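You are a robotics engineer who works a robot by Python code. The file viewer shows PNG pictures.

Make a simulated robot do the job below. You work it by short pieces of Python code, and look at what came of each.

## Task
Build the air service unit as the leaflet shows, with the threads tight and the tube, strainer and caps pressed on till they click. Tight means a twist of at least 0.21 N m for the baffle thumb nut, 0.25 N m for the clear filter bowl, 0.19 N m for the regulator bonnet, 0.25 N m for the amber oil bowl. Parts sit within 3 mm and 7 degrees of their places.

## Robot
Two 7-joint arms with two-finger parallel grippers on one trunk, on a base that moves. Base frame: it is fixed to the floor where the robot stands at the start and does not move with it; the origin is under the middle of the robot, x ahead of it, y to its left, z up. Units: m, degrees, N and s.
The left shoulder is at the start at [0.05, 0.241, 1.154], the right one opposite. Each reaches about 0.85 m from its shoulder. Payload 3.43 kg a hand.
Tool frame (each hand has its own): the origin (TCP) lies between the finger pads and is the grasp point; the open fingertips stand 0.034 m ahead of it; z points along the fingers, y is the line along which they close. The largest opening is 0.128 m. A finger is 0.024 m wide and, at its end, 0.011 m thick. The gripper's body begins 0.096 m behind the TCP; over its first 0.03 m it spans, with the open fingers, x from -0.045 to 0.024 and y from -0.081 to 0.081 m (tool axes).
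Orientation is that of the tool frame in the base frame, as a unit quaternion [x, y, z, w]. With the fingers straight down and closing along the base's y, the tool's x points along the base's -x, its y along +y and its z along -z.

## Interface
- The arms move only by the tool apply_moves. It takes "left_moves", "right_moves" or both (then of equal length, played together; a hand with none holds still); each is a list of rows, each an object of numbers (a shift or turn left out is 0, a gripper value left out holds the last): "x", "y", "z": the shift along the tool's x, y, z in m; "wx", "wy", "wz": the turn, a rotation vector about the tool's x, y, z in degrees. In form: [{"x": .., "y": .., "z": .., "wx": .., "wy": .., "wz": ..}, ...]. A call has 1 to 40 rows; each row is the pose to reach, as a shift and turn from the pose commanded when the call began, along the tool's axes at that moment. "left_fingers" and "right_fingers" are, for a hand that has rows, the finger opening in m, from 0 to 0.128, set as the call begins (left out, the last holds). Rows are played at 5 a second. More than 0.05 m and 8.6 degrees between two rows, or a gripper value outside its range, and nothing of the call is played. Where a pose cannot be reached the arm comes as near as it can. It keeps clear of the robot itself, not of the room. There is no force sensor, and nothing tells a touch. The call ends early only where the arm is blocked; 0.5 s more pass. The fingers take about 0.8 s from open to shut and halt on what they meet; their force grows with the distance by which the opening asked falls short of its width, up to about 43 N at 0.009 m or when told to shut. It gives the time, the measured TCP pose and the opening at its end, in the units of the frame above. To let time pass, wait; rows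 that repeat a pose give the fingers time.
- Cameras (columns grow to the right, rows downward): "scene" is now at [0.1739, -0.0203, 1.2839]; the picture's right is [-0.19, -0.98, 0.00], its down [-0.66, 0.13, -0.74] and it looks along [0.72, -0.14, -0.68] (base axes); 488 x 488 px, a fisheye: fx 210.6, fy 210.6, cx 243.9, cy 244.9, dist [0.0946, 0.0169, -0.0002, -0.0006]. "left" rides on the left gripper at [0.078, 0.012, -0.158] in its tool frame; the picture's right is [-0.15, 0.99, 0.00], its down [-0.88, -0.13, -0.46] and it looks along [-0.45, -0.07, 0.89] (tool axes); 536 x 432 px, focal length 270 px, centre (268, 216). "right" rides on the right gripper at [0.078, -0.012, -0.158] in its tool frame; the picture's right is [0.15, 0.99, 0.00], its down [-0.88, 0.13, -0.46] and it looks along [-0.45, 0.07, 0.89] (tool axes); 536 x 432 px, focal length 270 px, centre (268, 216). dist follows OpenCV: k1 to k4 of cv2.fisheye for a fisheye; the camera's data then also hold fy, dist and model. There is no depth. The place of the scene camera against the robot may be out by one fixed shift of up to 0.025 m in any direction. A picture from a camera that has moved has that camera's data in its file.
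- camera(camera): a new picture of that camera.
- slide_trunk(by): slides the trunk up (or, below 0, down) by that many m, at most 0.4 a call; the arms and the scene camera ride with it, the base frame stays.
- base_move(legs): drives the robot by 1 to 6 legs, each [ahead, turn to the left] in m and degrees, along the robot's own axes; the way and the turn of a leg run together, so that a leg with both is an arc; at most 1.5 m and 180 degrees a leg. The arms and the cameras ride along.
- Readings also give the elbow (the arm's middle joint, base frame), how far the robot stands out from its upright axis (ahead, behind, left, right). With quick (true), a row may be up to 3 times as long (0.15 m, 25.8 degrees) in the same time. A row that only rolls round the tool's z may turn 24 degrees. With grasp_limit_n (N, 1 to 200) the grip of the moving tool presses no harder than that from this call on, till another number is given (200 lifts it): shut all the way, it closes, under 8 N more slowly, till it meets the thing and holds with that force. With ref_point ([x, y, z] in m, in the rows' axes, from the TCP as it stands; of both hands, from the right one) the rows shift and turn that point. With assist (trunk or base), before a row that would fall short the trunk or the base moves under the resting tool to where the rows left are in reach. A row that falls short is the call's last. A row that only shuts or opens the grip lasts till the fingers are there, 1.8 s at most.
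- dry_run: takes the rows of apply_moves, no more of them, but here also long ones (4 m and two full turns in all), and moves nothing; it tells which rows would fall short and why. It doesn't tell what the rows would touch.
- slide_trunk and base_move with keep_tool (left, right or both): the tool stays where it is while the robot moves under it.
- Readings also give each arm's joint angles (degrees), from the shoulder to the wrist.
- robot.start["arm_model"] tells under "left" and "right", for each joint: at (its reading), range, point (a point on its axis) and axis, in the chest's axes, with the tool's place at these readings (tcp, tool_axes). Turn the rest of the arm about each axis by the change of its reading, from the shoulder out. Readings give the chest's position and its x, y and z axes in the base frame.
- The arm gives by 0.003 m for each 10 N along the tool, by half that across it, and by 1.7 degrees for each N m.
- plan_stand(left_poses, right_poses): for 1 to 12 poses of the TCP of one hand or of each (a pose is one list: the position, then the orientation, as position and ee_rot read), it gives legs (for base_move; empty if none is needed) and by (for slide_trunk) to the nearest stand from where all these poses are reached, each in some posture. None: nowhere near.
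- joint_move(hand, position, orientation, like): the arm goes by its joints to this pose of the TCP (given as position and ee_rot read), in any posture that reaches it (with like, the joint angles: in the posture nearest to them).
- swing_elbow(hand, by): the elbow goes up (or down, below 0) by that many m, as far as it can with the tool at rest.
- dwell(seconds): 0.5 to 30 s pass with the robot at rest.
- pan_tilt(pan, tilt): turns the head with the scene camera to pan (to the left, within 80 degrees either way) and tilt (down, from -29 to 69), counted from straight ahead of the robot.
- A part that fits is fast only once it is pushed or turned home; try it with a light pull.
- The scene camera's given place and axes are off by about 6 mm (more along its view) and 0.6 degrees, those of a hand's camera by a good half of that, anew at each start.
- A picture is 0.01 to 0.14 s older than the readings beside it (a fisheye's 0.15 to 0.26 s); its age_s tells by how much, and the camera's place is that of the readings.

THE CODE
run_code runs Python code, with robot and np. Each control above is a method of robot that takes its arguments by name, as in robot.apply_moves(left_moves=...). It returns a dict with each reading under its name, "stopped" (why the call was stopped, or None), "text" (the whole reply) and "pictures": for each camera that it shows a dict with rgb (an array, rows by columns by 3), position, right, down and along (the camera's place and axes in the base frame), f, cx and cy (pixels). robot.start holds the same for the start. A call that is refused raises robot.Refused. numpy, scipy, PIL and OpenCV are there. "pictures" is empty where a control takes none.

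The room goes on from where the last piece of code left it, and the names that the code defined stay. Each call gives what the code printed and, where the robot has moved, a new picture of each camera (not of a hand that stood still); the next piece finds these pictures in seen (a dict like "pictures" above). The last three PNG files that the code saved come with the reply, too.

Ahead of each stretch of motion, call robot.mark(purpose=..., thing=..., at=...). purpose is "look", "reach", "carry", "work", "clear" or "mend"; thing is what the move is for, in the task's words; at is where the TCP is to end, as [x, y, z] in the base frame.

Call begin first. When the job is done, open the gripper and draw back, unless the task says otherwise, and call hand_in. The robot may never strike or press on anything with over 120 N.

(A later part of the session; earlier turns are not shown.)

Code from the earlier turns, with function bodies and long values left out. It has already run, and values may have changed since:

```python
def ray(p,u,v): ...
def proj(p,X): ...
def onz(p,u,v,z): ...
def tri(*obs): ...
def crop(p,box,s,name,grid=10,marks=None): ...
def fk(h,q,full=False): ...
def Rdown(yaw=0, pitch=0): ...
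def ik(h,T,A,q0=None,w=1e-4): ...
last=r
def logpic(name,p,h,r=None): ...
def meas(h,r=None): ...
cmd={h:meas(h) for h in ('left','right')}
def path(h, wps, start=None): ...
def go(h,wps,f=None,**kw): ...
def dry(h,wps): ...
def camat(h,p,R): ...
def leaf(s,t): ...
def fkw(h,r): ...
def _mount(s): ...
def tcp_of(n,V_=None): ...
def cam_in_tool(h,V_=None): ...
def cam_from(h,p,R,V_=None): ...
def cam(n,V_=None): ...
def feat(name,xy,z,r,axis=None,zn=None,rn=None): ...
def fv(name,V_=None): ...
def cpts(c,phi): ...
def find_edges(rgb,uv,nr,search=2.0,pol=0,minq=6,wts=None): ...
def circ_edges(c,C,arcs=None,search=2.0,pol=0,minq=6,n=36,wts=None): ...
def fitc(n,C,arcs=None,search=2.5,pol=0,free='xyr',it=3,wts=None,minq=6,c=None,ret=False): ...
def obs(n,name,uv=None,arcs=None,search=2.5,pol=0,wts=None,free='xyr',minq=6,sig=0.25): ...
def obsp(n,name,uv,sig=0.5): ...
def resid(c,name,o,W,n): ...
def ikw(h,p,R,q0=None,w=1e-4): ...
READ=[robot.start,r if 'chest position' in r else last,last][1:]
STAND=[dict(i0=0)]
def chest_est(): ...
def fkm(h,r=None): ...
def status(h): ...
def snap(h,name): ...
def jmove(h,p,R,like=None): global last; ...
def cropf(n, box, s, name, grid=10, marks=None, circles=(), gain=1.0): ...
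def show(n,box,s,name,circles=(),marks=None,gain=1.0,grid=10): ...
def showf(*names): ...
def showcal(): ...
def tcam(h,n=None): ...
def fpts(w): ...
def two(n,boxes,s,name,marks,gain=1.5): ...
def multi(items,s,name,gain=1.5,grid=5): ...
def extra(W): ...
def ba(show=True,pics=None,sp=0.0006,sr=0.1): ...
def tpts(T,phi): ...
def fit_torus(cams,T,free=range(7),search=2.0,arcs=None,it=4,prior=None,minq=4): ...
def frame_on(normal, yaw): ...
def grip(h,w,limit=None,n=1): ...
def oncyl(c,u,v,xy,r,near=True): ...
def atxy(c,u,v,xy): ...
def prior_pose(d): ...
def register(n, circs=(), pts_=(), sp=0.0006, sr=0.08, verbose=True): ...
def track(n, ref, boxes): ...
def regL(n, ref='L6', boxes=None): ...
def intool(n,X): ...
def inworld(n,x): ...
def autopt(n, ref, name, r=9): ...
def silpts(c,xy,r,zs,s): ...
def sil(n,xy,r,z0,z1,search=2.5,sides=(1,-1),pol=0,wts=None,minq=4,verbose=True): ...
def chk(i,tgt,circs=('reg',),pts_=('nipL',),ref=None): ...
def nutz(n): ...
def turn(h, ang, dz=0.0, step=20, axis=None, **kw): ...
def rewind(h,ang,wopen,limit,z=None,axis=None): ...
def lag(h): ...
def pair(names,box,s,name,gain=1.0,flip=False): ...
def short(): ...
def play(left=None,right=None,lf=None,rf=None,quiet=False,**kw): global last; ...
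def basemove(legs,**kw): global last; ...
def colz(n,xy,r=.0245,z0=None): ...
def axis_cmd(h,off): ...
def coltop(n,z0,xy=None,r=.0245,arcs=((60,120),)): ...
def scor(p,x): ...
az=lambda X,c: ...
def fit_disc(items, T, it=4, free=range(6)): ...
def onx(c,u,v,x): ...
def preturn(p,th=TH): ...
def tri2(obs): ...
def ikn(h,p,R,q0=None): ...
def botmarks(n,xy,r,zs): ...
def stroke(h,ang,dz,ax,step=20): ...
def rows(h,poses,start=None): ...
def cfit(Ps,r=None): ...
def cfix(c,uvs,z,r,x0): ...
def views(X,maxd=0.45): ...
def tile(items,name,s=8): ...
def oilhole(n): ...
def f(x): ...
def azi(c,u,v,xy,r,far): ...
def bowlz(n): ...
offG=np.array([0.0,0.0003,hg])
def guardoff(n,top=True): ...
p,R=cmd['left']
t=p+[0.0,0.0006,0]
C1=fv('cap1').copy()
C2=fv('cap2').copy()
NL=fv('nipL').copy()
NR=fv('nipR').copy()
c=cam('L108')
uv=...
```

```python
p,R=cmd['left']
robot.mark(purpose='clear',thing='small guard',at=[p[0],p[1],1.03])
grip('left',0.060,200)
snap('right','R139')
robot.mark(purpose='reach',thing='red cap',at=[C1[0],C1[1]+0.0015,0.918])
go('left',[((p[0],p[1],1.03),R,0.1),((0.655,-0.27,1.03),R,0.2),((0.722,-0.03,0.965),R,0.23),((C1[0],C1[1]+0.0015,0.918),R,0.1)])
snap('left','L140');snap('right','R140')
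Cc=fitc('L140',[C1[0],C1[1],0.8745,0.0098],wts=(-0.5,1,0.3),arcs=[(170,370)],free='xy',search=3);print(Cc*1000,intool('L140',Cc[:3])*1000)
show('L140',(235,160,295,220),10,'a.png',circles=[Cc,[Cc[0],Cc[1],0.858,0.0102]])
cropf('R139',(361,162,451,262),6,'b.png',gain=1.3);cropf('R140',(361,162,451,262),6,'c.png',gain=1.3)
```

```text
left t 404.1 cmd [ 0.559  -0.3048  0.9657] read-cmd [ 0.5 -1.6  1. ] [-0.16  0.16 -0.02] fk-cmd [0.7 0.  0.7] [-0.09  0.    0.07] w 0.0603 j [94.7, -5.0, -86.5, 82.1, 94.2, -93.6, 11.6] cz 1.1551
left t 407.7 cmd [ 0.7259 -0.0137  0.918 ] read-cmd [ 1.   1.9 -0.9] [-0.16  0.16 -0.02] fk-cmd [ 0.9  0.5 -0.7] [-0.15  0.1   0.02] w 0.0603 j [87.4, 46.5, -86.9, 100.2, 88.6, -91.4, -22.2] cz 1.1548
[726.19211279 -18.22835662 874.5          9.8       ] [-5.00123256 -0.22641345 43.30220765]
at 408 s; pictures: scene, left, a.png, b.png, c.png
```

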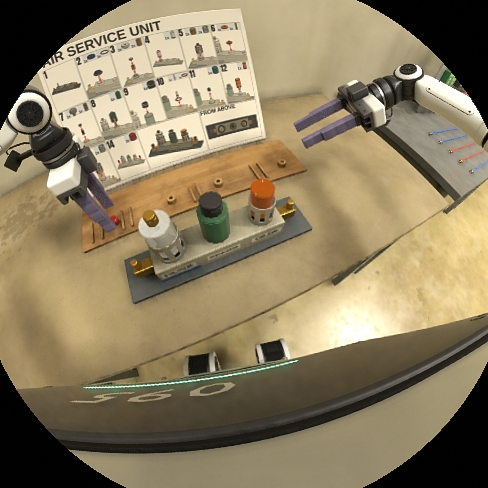

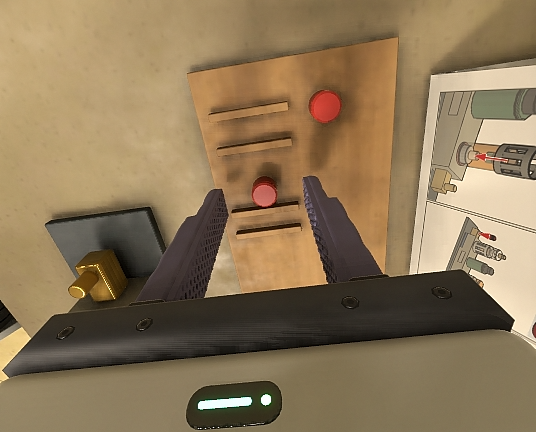

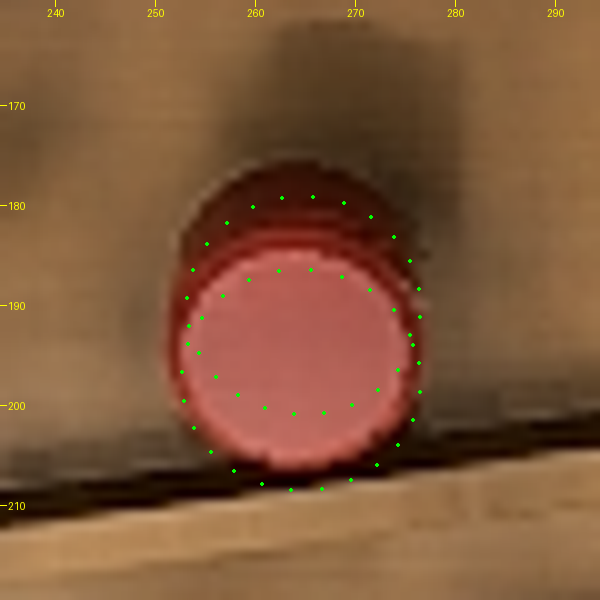

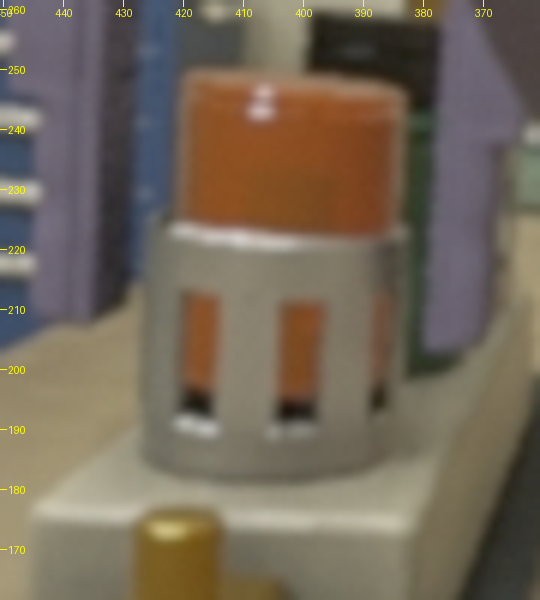

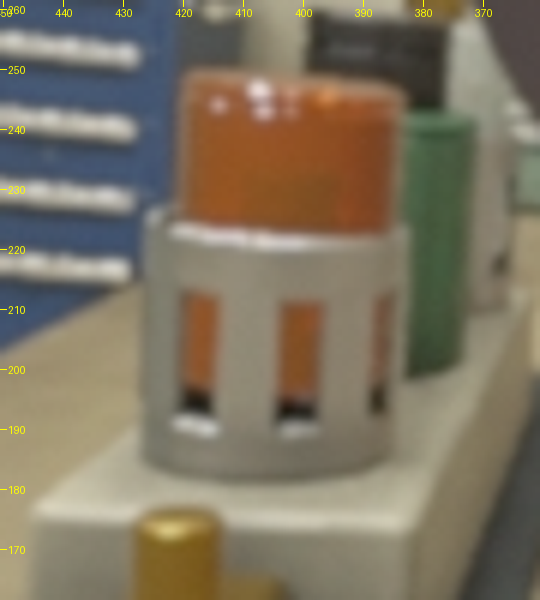

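```python
Cc=fitc('L140',[C1[0],C1[1],0.875,0.0092],pol=-1,free='xyr',search=2.5);oc=intool('L140',Cc[:3]);print(Cc*1000,oc*1000,intool('L140',onz(cam('L140'),263.8,195.3,0.875))*1000)
oc=intool('L140',onz(cam('L140'),263.8,195.3,0.875))
p,R=cmd['left'];t=p+R.apply([(oc[0]+0.0013)*0.8,oc[1]*0.8,0]);t[2]=0.899
go('left',[(t,R,0.03)],f=0.034,grasp_limit_n=200)
snap('left','L141')
Cc=fitc('L141',Cc,pol=-1,free='xy',search=2.5);oc=intool('L141',Cc[:3]);print(Cc*1000,oc*1000)
show('L141',(235,165,295,225),10,'a.png',circles=[Cc,[Cc[0],Cc[1],0.858,0.0102]])
```

```text
[726.1369928  -16.04576383 875.           9.36199263] [-2.82225867 -0.34245655 42.79687973] [-2.59296397 -0.52438741 42.79660539]
left t 409.0 cmd [ 0.7255 -0.0147  0.899 ] read-cmd [0.9 0.1 0.9] [-0.16  0.   -0.02] fk-cmd [ 0.3 -0.4  1.6] [-0.1   0.09 -0.09] w 0.0343 j [85.6, 46.2, -87.5, 100.2, 87.0, -89.8, -22.0] cz 1.1548
[725.82970431 -15.22043221 875.           9.36199263] [-0.04920775  0.03107106 25.13756875]
at 409 s; pictures: scene, left, a.png
```

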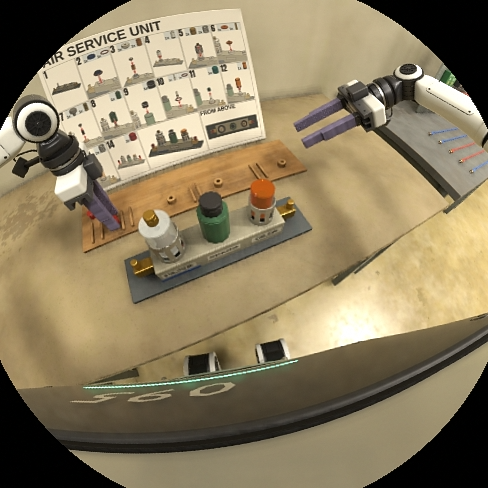

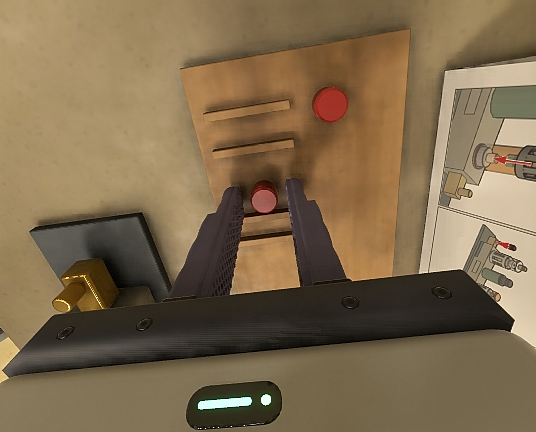

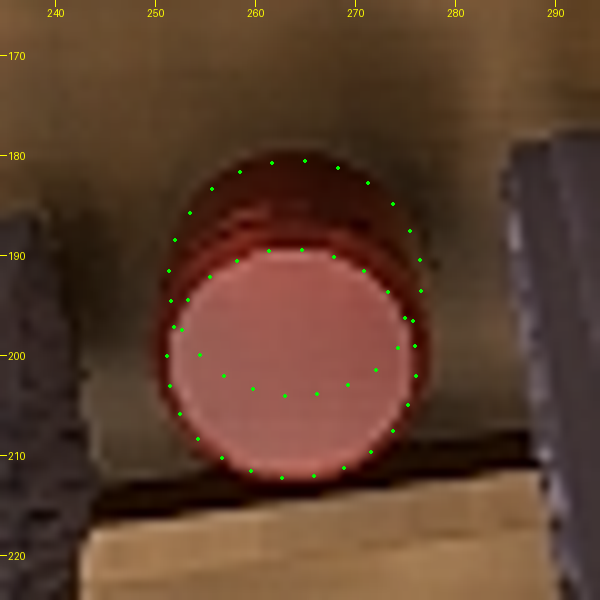

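```python
grip('left',0.0,30)
assert 0.018<last['left_width']<0.024
snap('left','L142');hc=tcp_of('L142')[0][2]-0.858;print(hc)
Cc=fitc('L142',Cc,pol=-1,free='xy',search=2.5);oc=intool('L142',Cc[:3]);print(oc*1000)
p,R=cmd['left']
tg=np.r_[NR[:2]-R.apply(oc*[1,1,0])[:2],NR[2]+hc+0.005]
robot.mark(purpose='carry',thing='red cap',at=tg.tolist())
wl=[((p[0],p[1],0.925),R,0.09),((0.69,-0.18,0.985),R,0.22),((0.645,-0.368,0.985),R,0.22),((0.572,-0.378,0.975),R,0.15),(tg,R,0.06)]
dry('left',wl)
go('left',wl)
snap('left','L143');snap('right','R143')
show('L143',(230,150,300,225),10,'a.png',circles=['nipR'])
uv=proj(cam('R143'),NR[:3]);cropf('R143',(int(uv[0])-30,int(uv[1])-25,int(uv[0])+30,int(uv[1])+40),10,'b.png',gain=1.3)
```

```text
left t 410.4 cmd [ 0.7255 -0.0147  0.899 ] read-cmd [0.9 0.3 0.8] [-0.16  0.   -0.02] fk-cmd [ 0.8 -0.7  1.6] [-0.16 -0.04 -0.09] w 0.0199 j [85.6, 46.2, -87.5, 100.2, 86.9, -89.7, -22.0] cz 1.1548
0.04208086020226032
[-3.21095824e-01  2.39801076e-02  2.50817555e+01]
left hand would fall short: row 12, 13, 14, 15, 16 (row 12: the arm would meet the robot's body; short by 0.031 m and 0.0 degrees; no clear posture reaches the last pose from here; it does with the tool turned by [-11.0, -10.0, 0.0] degrees about the base axes; with assist the robot looks for a place from which the rows are in reach)
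STOPPED None
clock: 413.2
left_position: [0.6387, -0.3597, 0.9826]
left_ee_rot: [0.717, 0.697, -0.001, 0.001]
left_width: 0.0199
left_joint angles: [95.5, -17.7, -85.4, 47.3, 91.9, -95.6, -10.5]
left_elbow: [0.5717, -0.0679, 1.1879]
left hand out of reach, approached as far as the arm can: row 12 (row 12: the arm would meet the robot's body; short by 0.027 m and 0.0 degrees)
right_position: [0.6755, -0.5001, 0.9834]
right_ee_rot: [-0.509, 0.726, 0.266, 0.38]
right_width: 0.0558
right_joint angles: [88.0, 55.4, -94.6, 65.0, 147.2, -74.9, -87.2]
right_elbow: [0.3128, -0.6294, 1.148]
left joints allow a turn about the tool's z of: [160.0, -180.0]
trunk travel left (down, up): [-0.329, 0.072]
robot x, y, heading: [0.2135, -0.0963, -15.9]
stands out: [0.615, 0.28, 0.305, 0.545]
chest position: [0.213, -0.0995, 1.1587]
chest axes: [[0.9625, -0.2714, -0.0001], [0.2714, 0.9625, -0.0002], [0.0002, 0.0002, 1.0]]
head pan, tilt: [-11.1, 62.0]
left t 413.2 cmd [ 0.558  -0.3752  0.9597] read-cmd [80.7 15.5 22.9] [-0.16  0.   -0.02] fk-cmd [80.9 15.6 22.8] [-0.09  0.    0.05] w 0.0199 j [95.5, -17.7, -85.4, 47.3, 91.9, -95.6, -10.5] cz 1.1587
Traceback (most recent call last):
  File "code197", line 10, in <module>
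    go('left',wl)
    ~~^^^^^^^^^^^
  File "code9", line 68, in go
    return play(**{h:path(h,wps),('lf' if h=='left' else 'rf'):f},**kw)
  File "code66", line 19, in play
    raise RuntimeError('call ended early')
RuntimeError: call ended early
at 413 s; pictures: scene, left
```

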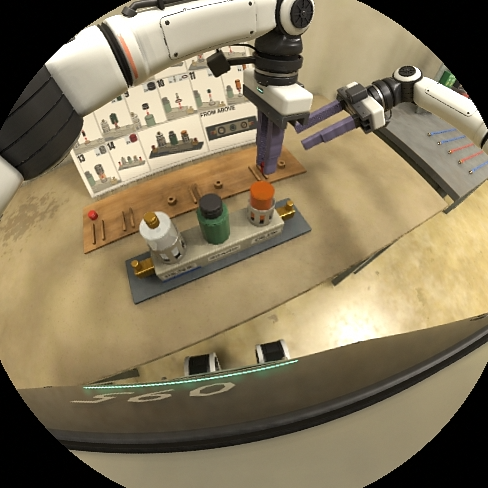

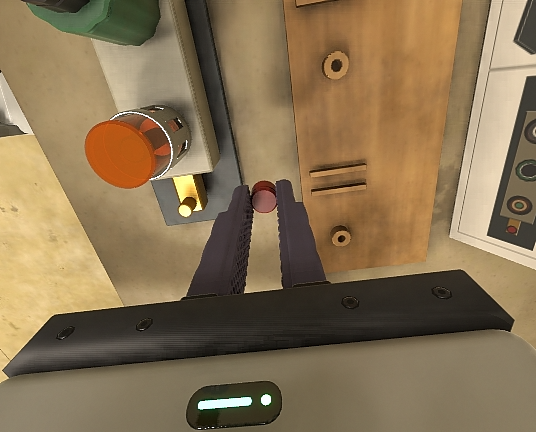

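```python
B=np.array([*np.mean([r_['robot x, y, heading'][:2] for r_ in READ[STAND[-1]['i0']:]],0),0]);print(B)
R=cmd['left'][1]
for th in (-6,-8,-10):
    out=[]
    for X in ([NR[0],NR[1],0.975],[NR[0],NR[1],0.935]):
        r=robot.dry_run(left_moves=rows('left',[(preturn(X,th),R)]));out.append(r['text'][:60])
    print(th,out,ikn('left',preturn([NR[0],NR[1],0.94],th),R)[0].round(0),ikn('left',preturn([NL[0],NL[1],0.94],th),R,[90,50,-90,130,90,-90,10])[0].round(0))
```

```text
[ 0.2135     -0.09635263  0.        ]
-6 ['every row is in reach', 'every row is in reach'] [ 91. -11. -88.  69.  90. -92.   4.] [ 92.  51. -88. 135.  93. -91.   8.]
-8 ['every row is in reach', 'every row is in reach'] [ 91.  -8. -88.  72.  90. -92.   4.] [ 92.  53. -88. 136.  93. -91.   7.]
-10 ['every row is in reach', 'every row is in reach'] [ 91.  -5. -88.  74.  90. -92.   4.] [ 92.  56. -88. 138.  94. -91.   6.]
at 413 s; pictures: scene
```

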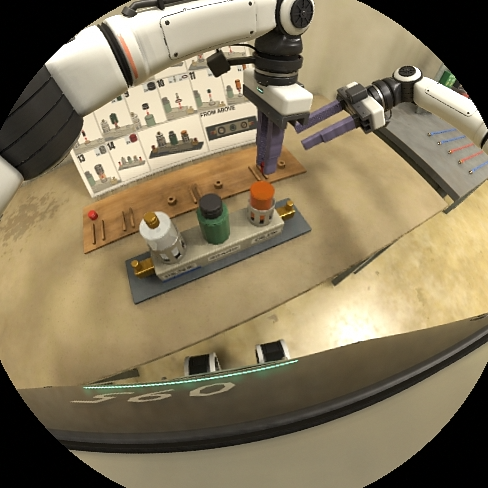

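```python
def gochk(h,wps,**kw):
    ps=path(h,wps);st=max(1,int(np.ceil(len(ps)/40)))
    r=robot.dry_run(**{h+'_moves':rows(h,ps[::-1][::st][::-1])})
    assert 'every row is in reach' in r['text'],r['text']
    return go(h,wps,**kw)
robot.mark(purpose='mend',thing='red cap',at=[0.604,-0.41,0.983])
basemove([[0.0,-7.0]])
print(cmd['left'][0])
R=Rdown(-98.6)
tg=np.r_[NR[:2]-R.apply(oc*[1,1,0])[:2],NR[2]+hc+0.005]
robot.mark(purpose='carry',thing='red cap',at=tg.tolist())
gochk('left',[((0.564,-0.381,0.973),R,0.1),(tg,R,0.05)])
snap('left','L143');snap('right','R143')
show('L143',(230,150,300,225),10,'a.png',circles=['nipR'])
uv=proj(cam('R143'),NR[:3]);print(uv);cropf('R143',(int(uv[0])-30,int(uv[1])-25,int(uv[0])+30,int(uv[1])+40),10,'b.png',gain=1.3)
```

```text
clock: 414.2
left_position: [0.6041, -0.4077, 0.9833]
left_ee_rot: [0.757, 0.653, -0.001, 0.0]
left_width: 0.0199
left_joint angles: [95.5, -17.7, -85.4, 47.4, 91.9, -95.6, -10.5]
left_elbow: [0.5704, -0.1121, 1.1882]
right_position: [0.6252, -0.5514, 0.9843]
right_ee_rot: [-0.464, 0.755, 0.242, 0.395]
right_width: 0.0558
right_joint angles: [87.9, 55.3, -94.5, 65.1, 147.1, -74.9, -87.2]
right_elbow: [0.25, -0.6376, 1.1497]
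trunk travel left (down, up): [-0.33, 0.071]
robot x, y, heading: [0.2097, -0.0983, -22.6]
stands out: [0.615, 0.28, 0.305, 0.544]
chest position: [0.2133, -0.0992, 1.1587]
chest axes: [[0.9229, -0.385, -0.0003], [0.385, 0.9229, -0.0005], [0.0004, 0.0004, 1.0]]
head pan, tilt: [-11.1, 62.0]
[ 0.60420484 -0.40849775  0.98285849]
left t 415.7 cmd [ 0.558  -0.3752  0.9597] read-cmd [-0.7 -0.2 -0.9] [-0.07  0.09  0.16] fk-cmd [ 0.5 -1.1 -1.1] [-0.14 -0.05  0.16] w 0.0199 j [92.1, -9.8, -85.7, 69.8, 90.5, -94.3, 3.9] cz 1.1587
[383.20885641 184.39819248]
at 416 s; pictures: scene, right, left, a.png, b.png
```

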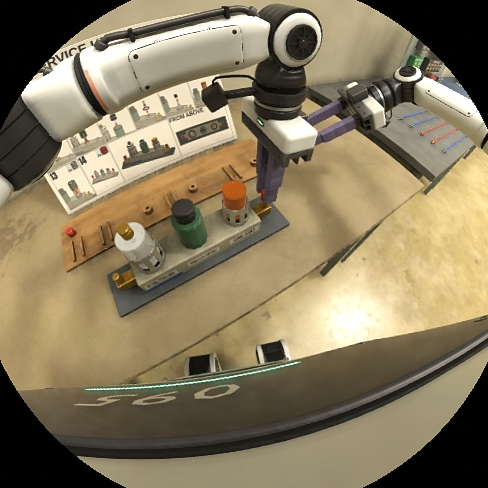

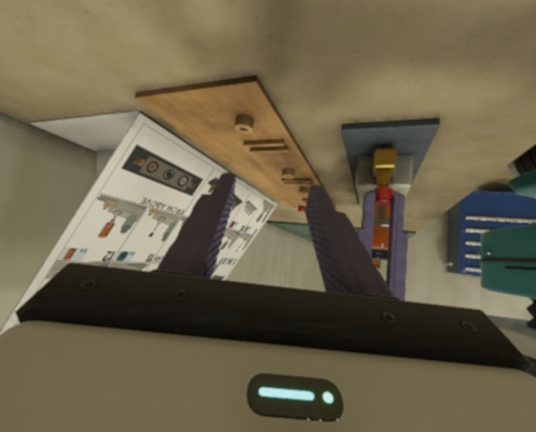

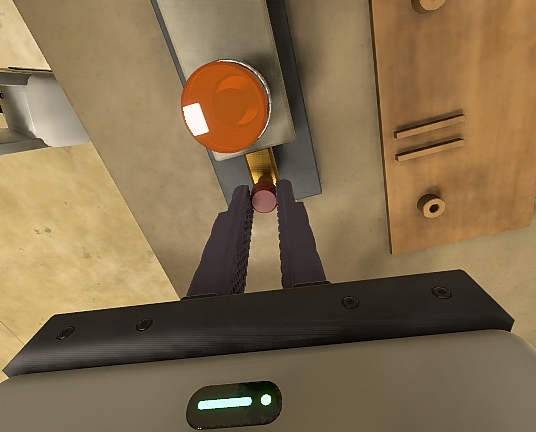

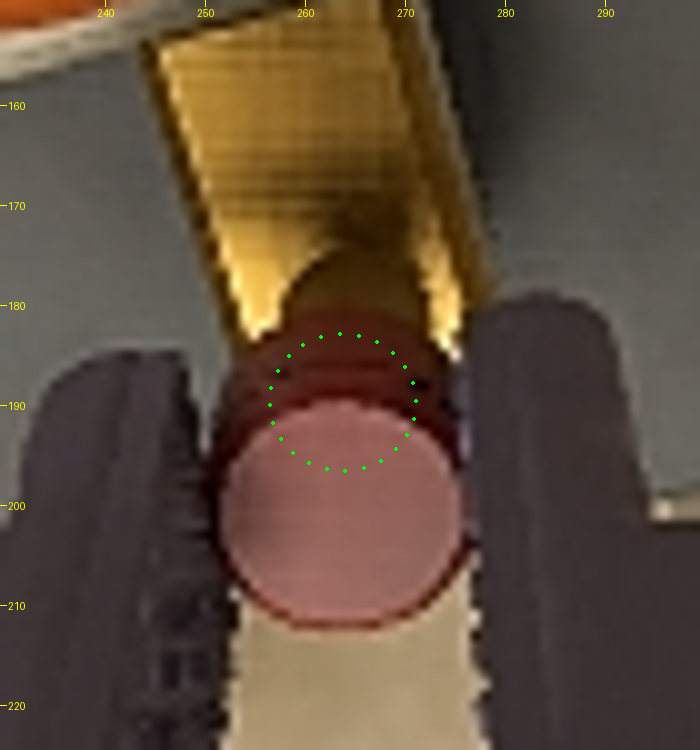

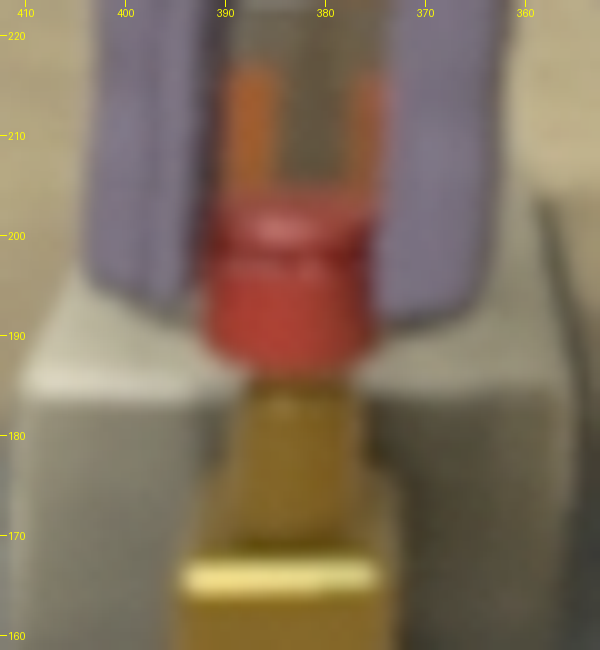

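```python
c=cam('R138');v=c['position'][:2]-NR[:2];v/=np.linalg.norm(v)
for z in (0.893,0.895,0.897,0.9126): print(z,proj(c,np.r_[NR[:2]+v*0.0065,z]))
for n,arcs in (('L135',[(0,110)]),):
    for z in (0.893,0.895,0.897):
        Cn=fitc(n,[NR[0],NR[1],z,0.0065],arcs=arcs,pol=1,free='xy',search=2.5);print(n,z,Cn*1000)
    print('top',fitc(n,[NR[0],NR[1],NR[2],0.0056],pol=-1,free='xyr')*1000)
for z in (0.893,0.895,0.897):
    print(z,cfix(cam('L143'),[(257.5,180.5),(258.8,177.2),(261.5,174.7),(265,173.8),(268.5,174.7),(271,177.2),(272.2,180.5)],z,0.0065,NR))
offC=np.array([oc[0],oc[1],hc]);Cc=fitc('L143',np.r_[inworld('L143',oc),0.00936],pol=-1,free='xy');print(intool('L143',Cc[:3])*1000)
cb=inworld('L143',offC);print('cap bottom',cb*1000)
sil('R143',NR[:2],0.0065,0.899,0.909,minq=2);sil('R143',cb[:2],0.0103,cb[2]+0.002,cb[2]+0.007,wts=(-1,0.7,0.5),minq=2)
```

```text
0.893 [421.62770623 153.16530313]
0.895 [421.54448159 155.04893456]
0.897 [421.46108724 156.93640717]
0.9126 [420.80472805 171.79185026]
L135 0.893 [ 558.24267411 -377.22067991  893.            6.5       ]
L135 0.895 [ 559.60179657 -375.38259073  895.            6.5       ]
L135 0.897 [ 560.94860574 -373.54579195  897.            6.5       ]
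top [ 558.38182634 -376.42615539  912.59471219    5.63832767]
0.893 (array([ 558.88, -375.03]), array([ 0.06, -0.13, -0.03,  0.08,  0.08, -0.1 , -0.02]))
0.895 (array([ 559.09, -374.42]), array([ 0.  , -0.14, -0.02,  0.09,  0.08, -0.11, -0.08]))
0.897 (array([ 559.3 , -373.82]), array([-0.05, -0.16, -0.02,  0.11,  0.09, -0.13, -0.13]))
[-0.12091101  0.10703704 25.08140659]
cap bottom [ 557.99160183 -376.35735239  917.40372925]
R143 sil [ 558.73 -375.49] r 7.5 across [-1.    0.01]
R143 sil [ 557.23 -376.35] r 9.29 across [-1.    0.01]
at 416 s; pictures: none, as the robot has not moved
```

```python
p,R=cmd['left'];t=p+[0.001,0.0013,-0.0025]
go('left',[(t,R,0.01)])
snap('left','L144');snap('right','R144')
offC=np.array([-0.0002,0.0001,hc]);cb=inworld('L144',offC)
def nipfoot(n,N):
    return fitc(n,[N[0],N[1],0.894,0.0065],arcs=[(15,55),(105,150)],pol=1,free='xy',search=2.5)
print('cap',cb*1000,'nipple',nipfoot('L144',NR)*1000,'(L143',nipfoot('L143',NR)*1000)
show('L144',(240,160,290,220),12,'a.png',circles=[nipfoot('L144',NR)])
cropf('R144',(353,159,413,224),10,'b.png',gain=1.3)
```

```text
left t 416.4 cmd [ 0.559  -0.3739  0.9572] read-cmd [-1.7 -0.4 -1.6] [-0.07  0.09  0.16] fk-cmd [-1.5 -0.7 -1. ] [-0.07  0.05 -0.03] w 0.0199 j [91.8, -9.5, -85.8, 70.4, 90.4, -94.2, 4.0] cz 1.1587
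cap [ 557.57589067 -374.80119376  914.47524965] nipple [ 559.29705873 -375.4767311   894.            6.5       ] (L143 [ 559.82603411 -374.69135088  894.            6.5       ]
at 416 s; pictures: scene, a.png, b.png
```

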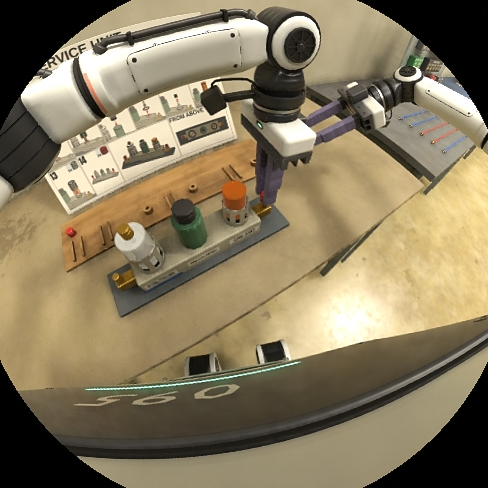

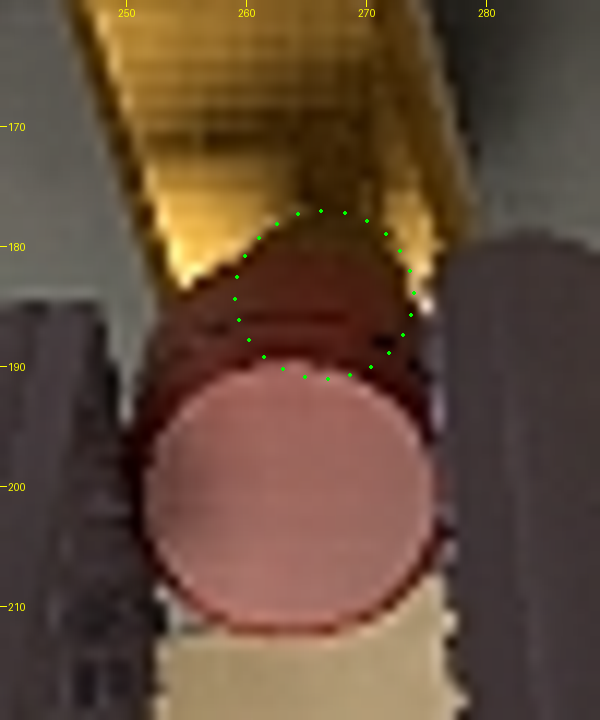

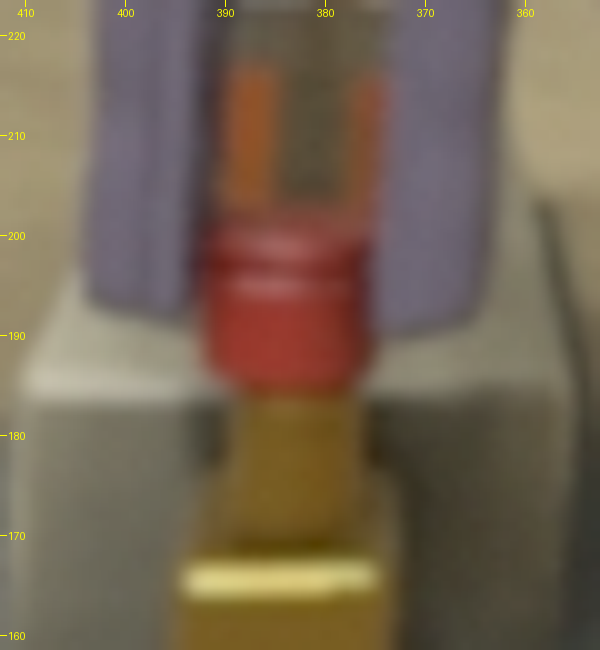

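```python
p,R=cmd['left'];t=p+[0.0014,-0.0005,-0.0003]
go('left',[(t,R,0.01)])
snap('left','L145');snap('right','R145')
cb=inworld('L145',offC)
print('cap',cb*1000,'nipple',nipfoot('L145',NR)*1000)
show('L145',(240,160,290,220),12,'a.png',circles=[nipfoot('L145',NR)])
cropf('R145',(353,159,413,224),10,'b.png',gain=1.3)
```

```text
left t 416.9 cmd [ 0.5604 -0.3744  0.9569] read-cmd [-0.9  0.5 -1.1] [-0.07  0.09  0.16] fk-cmd [-0.4  0.3 -0.7] [-0.09 -0.04  0.08] w 0.0199 j [91.8, -9.3, -85.8, 70.3, 90.3, -94.2, 3.8] cz 1.1587
cap [ 559.9503284  -374.42388995  914.40965746] nipple [ 559.9985236  -375.02370623  894.            6.5       ]
at 417 s; pictures: scene, a.png, b.png
```

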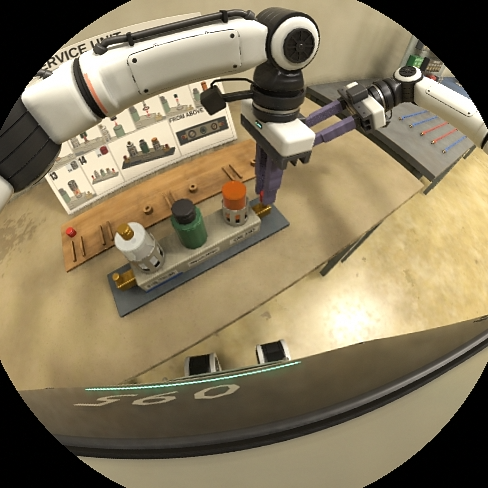

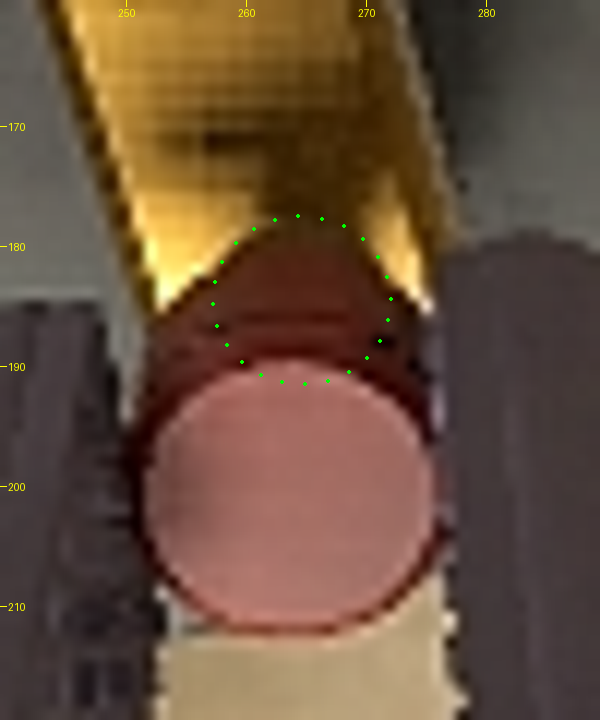

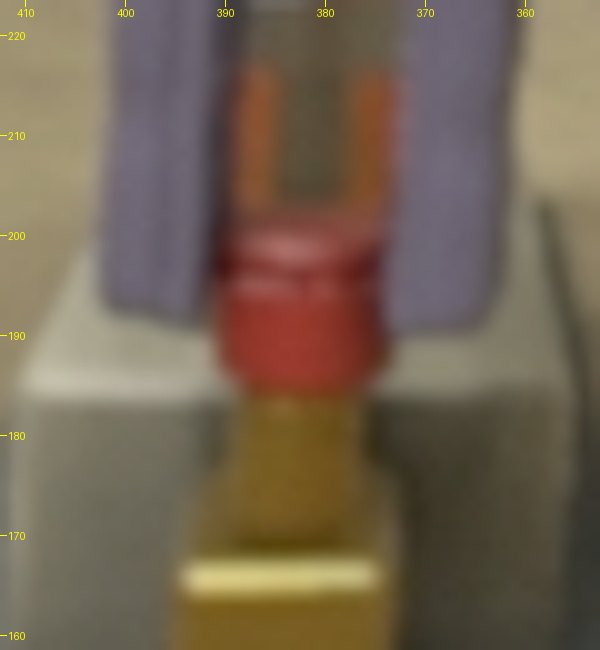

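```python
p,R=cmd['left'];t=p+[-0.0001,-0.0005,0]
robot.mark(purpose='work',thing='red cap',at=[t[0],t[1],0.9427])
go('left',[(np.r_[t[:2],0.956],R,0.006),(np.r_[t[:2],0.9465],R,0.014)])
zl=lambda h:((fkm(h)[0][2]+meas(h)[0][2])/2-cmd[h][0][2])
print('zlag',zl('left'))
snap('right','R146');cropf('R146',(353,155,413,215),10,'a.png',gain=1.3)
if zl('left')<0.002:
    go('left',[(np.r_[t[:2],0.9372],R,0.012)],f=0.0,grasp_limit_n=40)
    print('zlag',zl('left'))
snap('left','L147');snap('right','R147')
cropf('R147',(353,155,413,215),10,'b.png',gain=1.3);show('L147',(240,160,290,220),12,'c.png')
```

```text
left t 418.4 cmd [ 0.5603 -0.3749  0.9465] read-cmd [-1.2 -0.4  0.5] [-0.15  0.17  0.  ] fk-cmd [-0.6 -1.6 -0. ] [-0.09  0.19  0.03] w 0.0199 j [90.8, -9.7, -86.4, 69.6, 89.7, -93.4, 3.4] cz 1.1587
zlag 0.00024508953275126366
left t 419.8 cmd [ 0.5603 -0.3749  0.9372] read-cmd [-0.5 -0.6  6.1] [-0.07  0.09 -0.16] fk-cmd [-1.  -2.1  5.2] [-0.11  0.21 -0.15] w 0.0193 j [90.3, -9.8, -86.6, 69.5, 89.3, -93.1, 3.2] cz 1.1594
zlag 0.005630299279195228
at 420 s; pictures: scene, left, a.png, b.png, c.png
```

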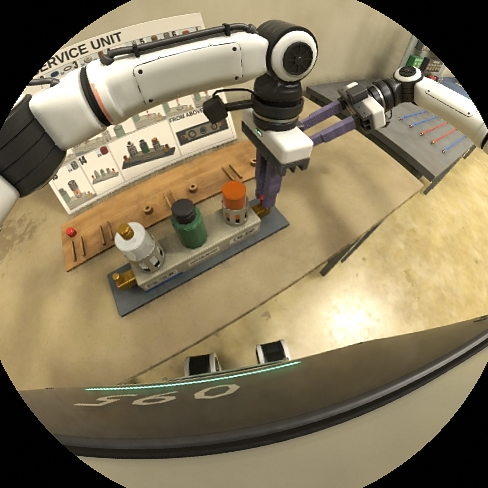

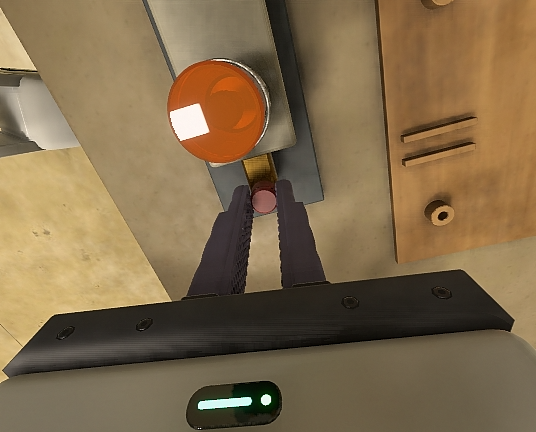

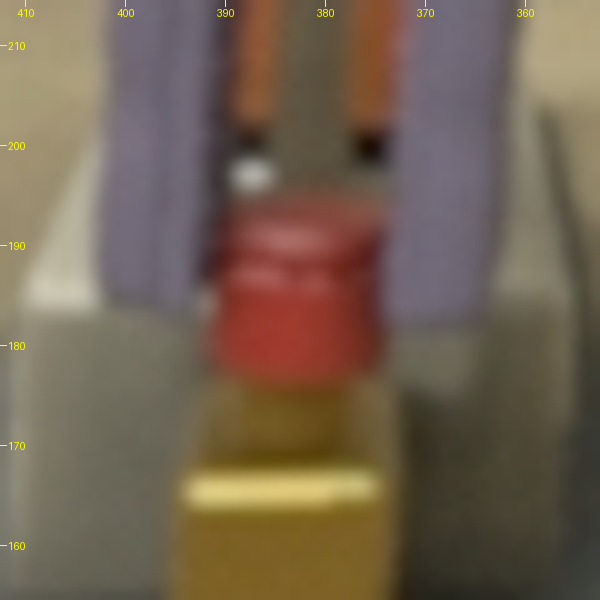

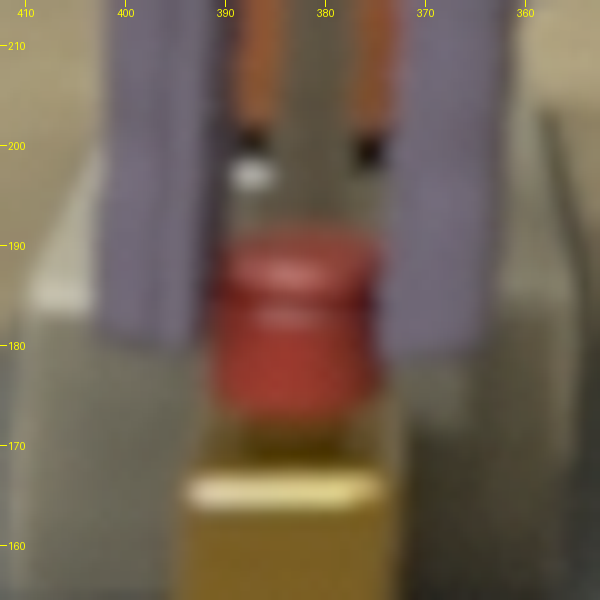

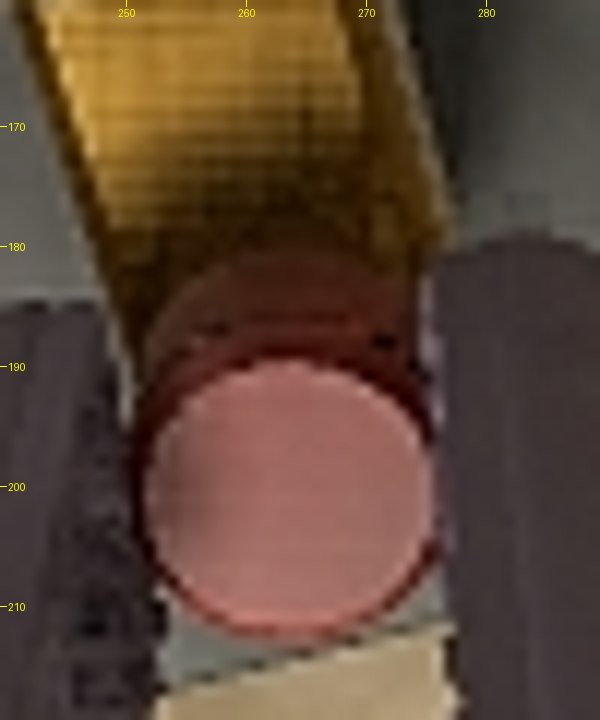

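```python
p,R=cmd['left']
go('left',[(np.r_[p[:2],0.9456],R,0.025)])
print('zlag',zl('left'))
snap('right','R148');cropf('R148',(353,155,413,215),10,'b.png',gain=1.3)
```

```text
left t 420.5 cmd [ 0.5603 -0.3749  0.9456] read-cmd [-0.5 -0.6 -2.3] [-0.06  0.25 -0.16] fk-cmd [-1.5 -1.  -2.4] [-0.08  0.16 -0.1 ] w 0.0193 j [91.4, -9.6, -87.6, 69.9, 90.7, -92.4, 3.5] cz 1.1576
zlag -0.0023306402361076284
at 421 s; pictures: scene, b.png
```

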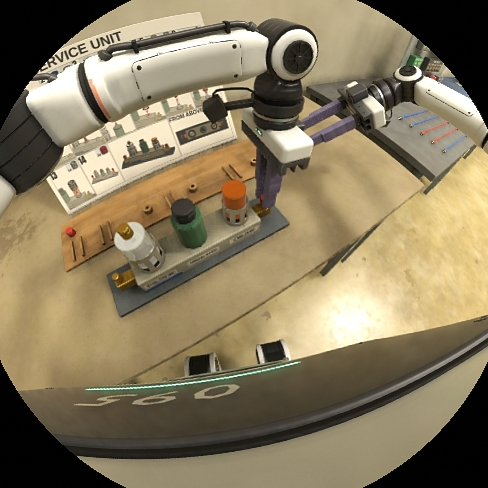

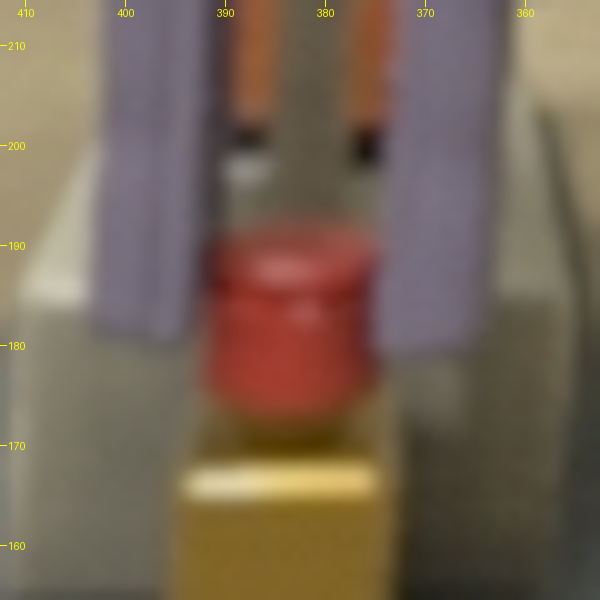

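```python
p,R=cmd['left']
robot.mark(purpose='clear',thing='red cap',at=[p[0],p[1],0.975])
play(left=[(np.r_[p[:2],0.9432],R)],lf=0.034,grasp_limit_n=200)
robot.mark(purpose='reach',thing='second red cap',at=[C2[0],C2[1],0.918])
R2=Rdown(-92)
gochk('left',[((p[0],p[1]-0.001,0.975),R,0.1),((0.645,-0.36,0.99),R,0.18),((0.772,0.025,0.965),R2,0.23),((C2[0],C2[1],0.918),R2,0.1)])
snap('left','L149');snap('right','R149')
Cc=fitc('L149',[C2[0],C2[1],0.875,0.00936],pol=-1,free='xy',search=2.5);oc=intool('L149',Cc[:3]);print(Cc*1000,oc*1000)
show('L149',(235,160,295,220),10,'a.png',circles=[Cc,[Cc[0],Cc[1],0.858,0.0102]])
cropf('R149',(345,150,425,260),7,'b.png',gain=1.3)
```

```text
left t 421.5 cmd [ 0.5603 -0.3749  0.9432] read-cmd [0.8 1.4 0.9] [-0.06  0.25 -0.16] fk-cmd [ 0.1 -0.2  0.8] [-0.06  0.15 -0.1 ] w 0.0346 j [91.3, -9.4, -87.6, 69.9, 90.6, -92.4, 3.3] cz 1.159
left t 425.4 cmd [0.7807 0.0424 0.918 ] read-cmd [-1.1 -0.9 -1.4] [0.   0.   0.06] fk-cmd [-1.4 -1.3  0.5] [ 0.08 -0.1   0.02] w 0.0346 j [86.7, 62.0, -85.9, 97.6, 88.5, -91.4, -33.8] cz 1.1556
[780.56617395  41.70529465 875.           9.36      ] [ 0.25234116  1.19914992 43.02596328]
at 425 s; pictures: scene, left, a.png, b.png
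```

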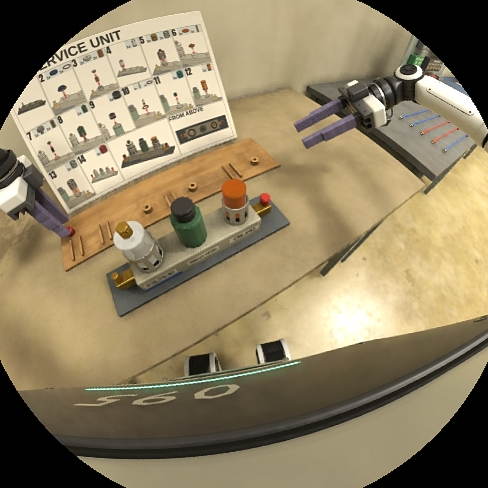

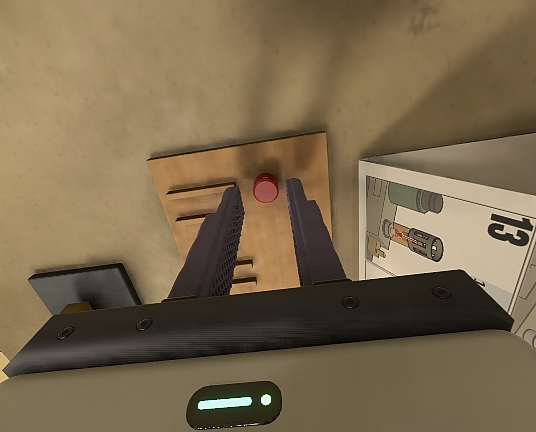

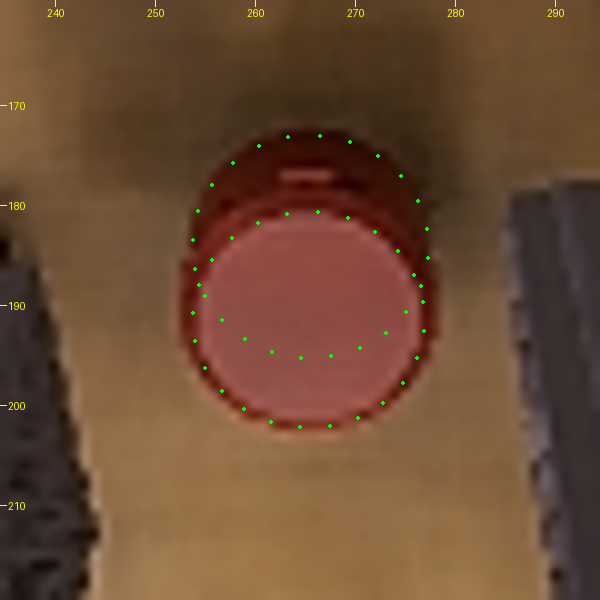

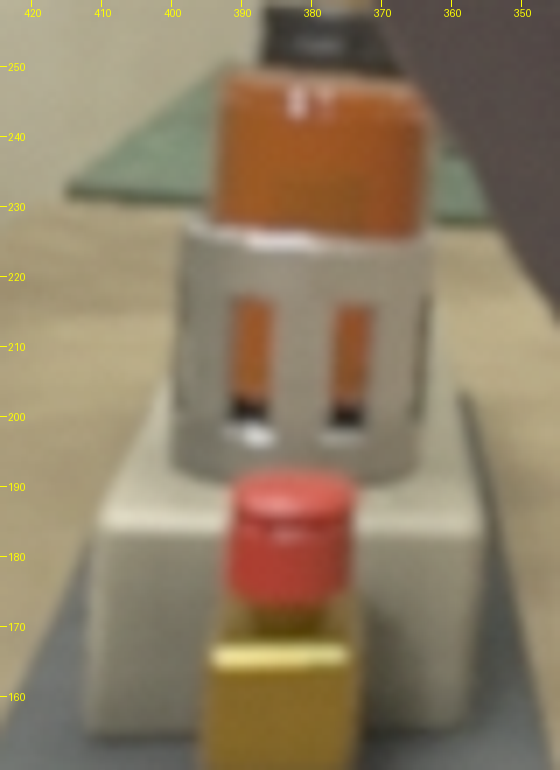

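```python
p,R=cmd['left'];t=p+R.apply([oc[0]*0.8,oc[1]*0.8,0]);t[2]=0.8995
go('left',[(t,R,0.035)])
grip('left',0.0,30)
assert 0.018<last['left_width']<0.024
snap('left','L150');hc=tcp_of('L150')[0][2]-0.858;print(hc)
Cc=fitc('L150',Cc,pol=-1,free='xy',search=3);oc=intool('L150',Cc[:3]);print(oc*1000)
show('L150',(235,165,295,225),10,'c.png',circles=[Cc,[Cc[0],Cc[1],0.858,0.0102]])
p,R=cmd['left']
tg=np.r_[NL[:2]-R.apply(oc*[1,1,0])[:2],NL[2]+hc+0.006]
robot.mark(purpose='carry',thing='second red cap',at=tg.tolist())
gochk('left',[((p[0],p[1],0.925),R,0.09),((0.70,0.0,0.978),R,0.2),((0.582,-0.049,0.976),R,0.18),(tg,R,0.06)])
snap('left','L151')
cb=inworld('L151',[oc[0],oc[1],hc]);print('cap',cb*1000,'nipple',nipfoot('L151',NL)*1000)
show('L151',(235,150,295,220),12,'a.png',circles=[nipfoot('L151',NL)])
```

```text
left t 426.7 cmd [0.7816 0.0426 0.8995] read-cmd [0.6 0.1 0.6] [0.   0.   0.06] fk-cmd [ 0.3 -1.6  0.8] [ 0.09 -0.03  0.  ] w 0.0346 j [84.7, 61.6, -86.5, 96.7, 87.3, -89.2, -34.3] cz 1.1557
left t 428.4 cmd [0.7816 0.0426 0.8995] read-cmd [0.4 0.4 0.1] [0.16 0.16 0.06] fk-cmd [-0.  -1.3  0.6] [0.08 0.14 0.01] w 0.0198 j [84.6, 61.6, -86.4, 96.6, 87.4, -89.3, -34.4] cz 1.1556
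0.04204905121905622
[-0.41232104  0.13773111 25.04800413]
left t 431.1 cmd [ 0.5671 -0.0553  0.9616] read-cmd [ 1.4 -2.1 -0.4] [0.16 0.16 0.06] fk-cmd [ 0.7 -1.7 -1. ] [ 0.18  0.15 -0.1 ] w 0.0198 j [90.9, 51.1, -82.6, 134.5, 96.3, -95.5, 14.3] cz 1.1604
cap [567.76179584 -57.2992676  919.39903466] nipple [567.14990991 -55.81080788 894.           6.5       ]
at 431 s; pictures: scene, left, c.png, a.png
```

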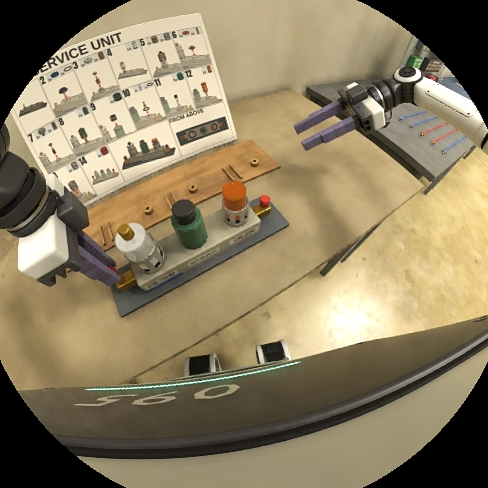

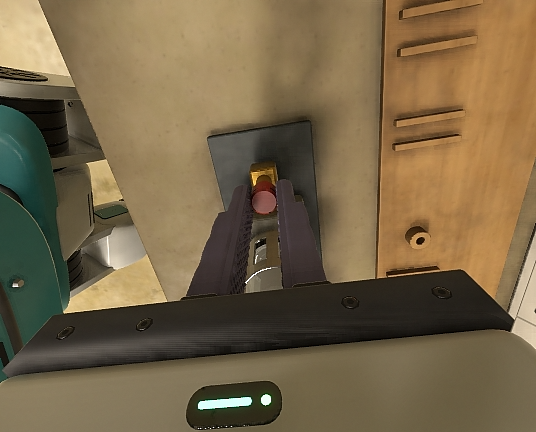

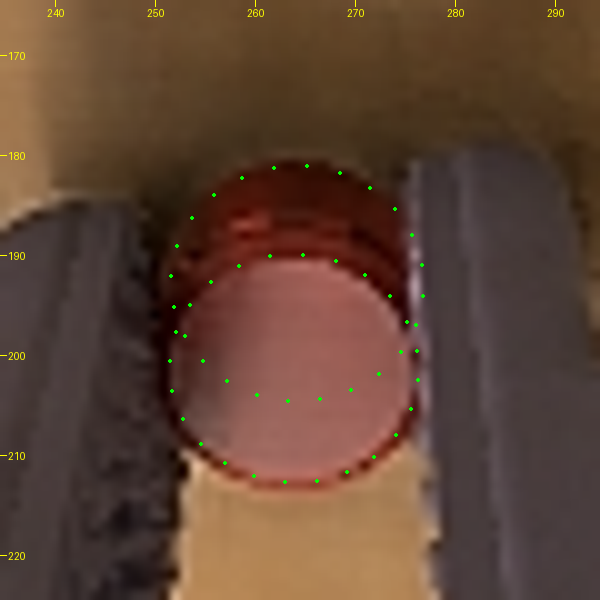

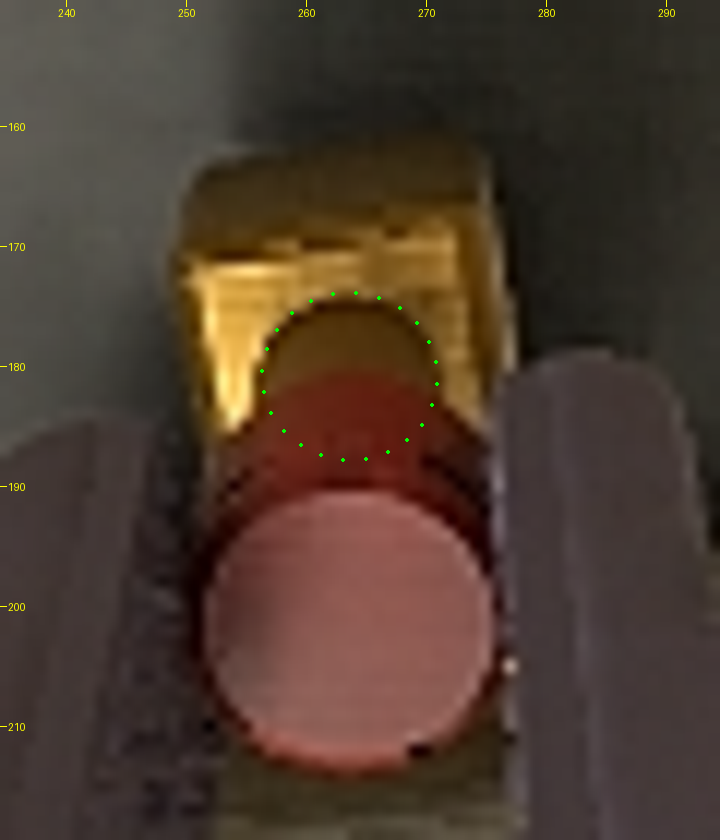

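```python
offC=np.array([oc[0],oc[1],hc])
d=nipfoot('L151',NL)[:2]-cb[:2]
p,R=cmd['left'];t=np.r_[p[:2]+d*0.8,p[2]-0.004]
go('left',[(t,R,0.012)])
snap('left','L152')
cb=inworld('L152',offC);Nf=fitc('L152',[NL[0],NL[1],0.894,0.0065],arcs=[(35,145)],pol=1,free='xy',search=2.5);print('cap',cb*1000,'nipple',Nf*1000)
show('L152',(235,150,295,220),12,'a.png',circles=[Nf])
```

```text
left t 431.9 cmd [ 0.5666 -0.0541  0.9576] read-cmd [ 0.4  0.1 -1.9] [0.16 0.16 0.06] fk-cmd [-0.1 -0.9 -0.9] [ 0.09  0.13 -0.02] w 0.0198 j [90.4, 51.6, -82.9, 135.1, 95.6, -95.1, 14.4] cz 1.1604
cap [566.60189361 -54.93032369 914.906644  ] nipple [566.85303655 -55.12250958 894.           6.5       ]
at 432 s; pictures: scene, left, a.png
```

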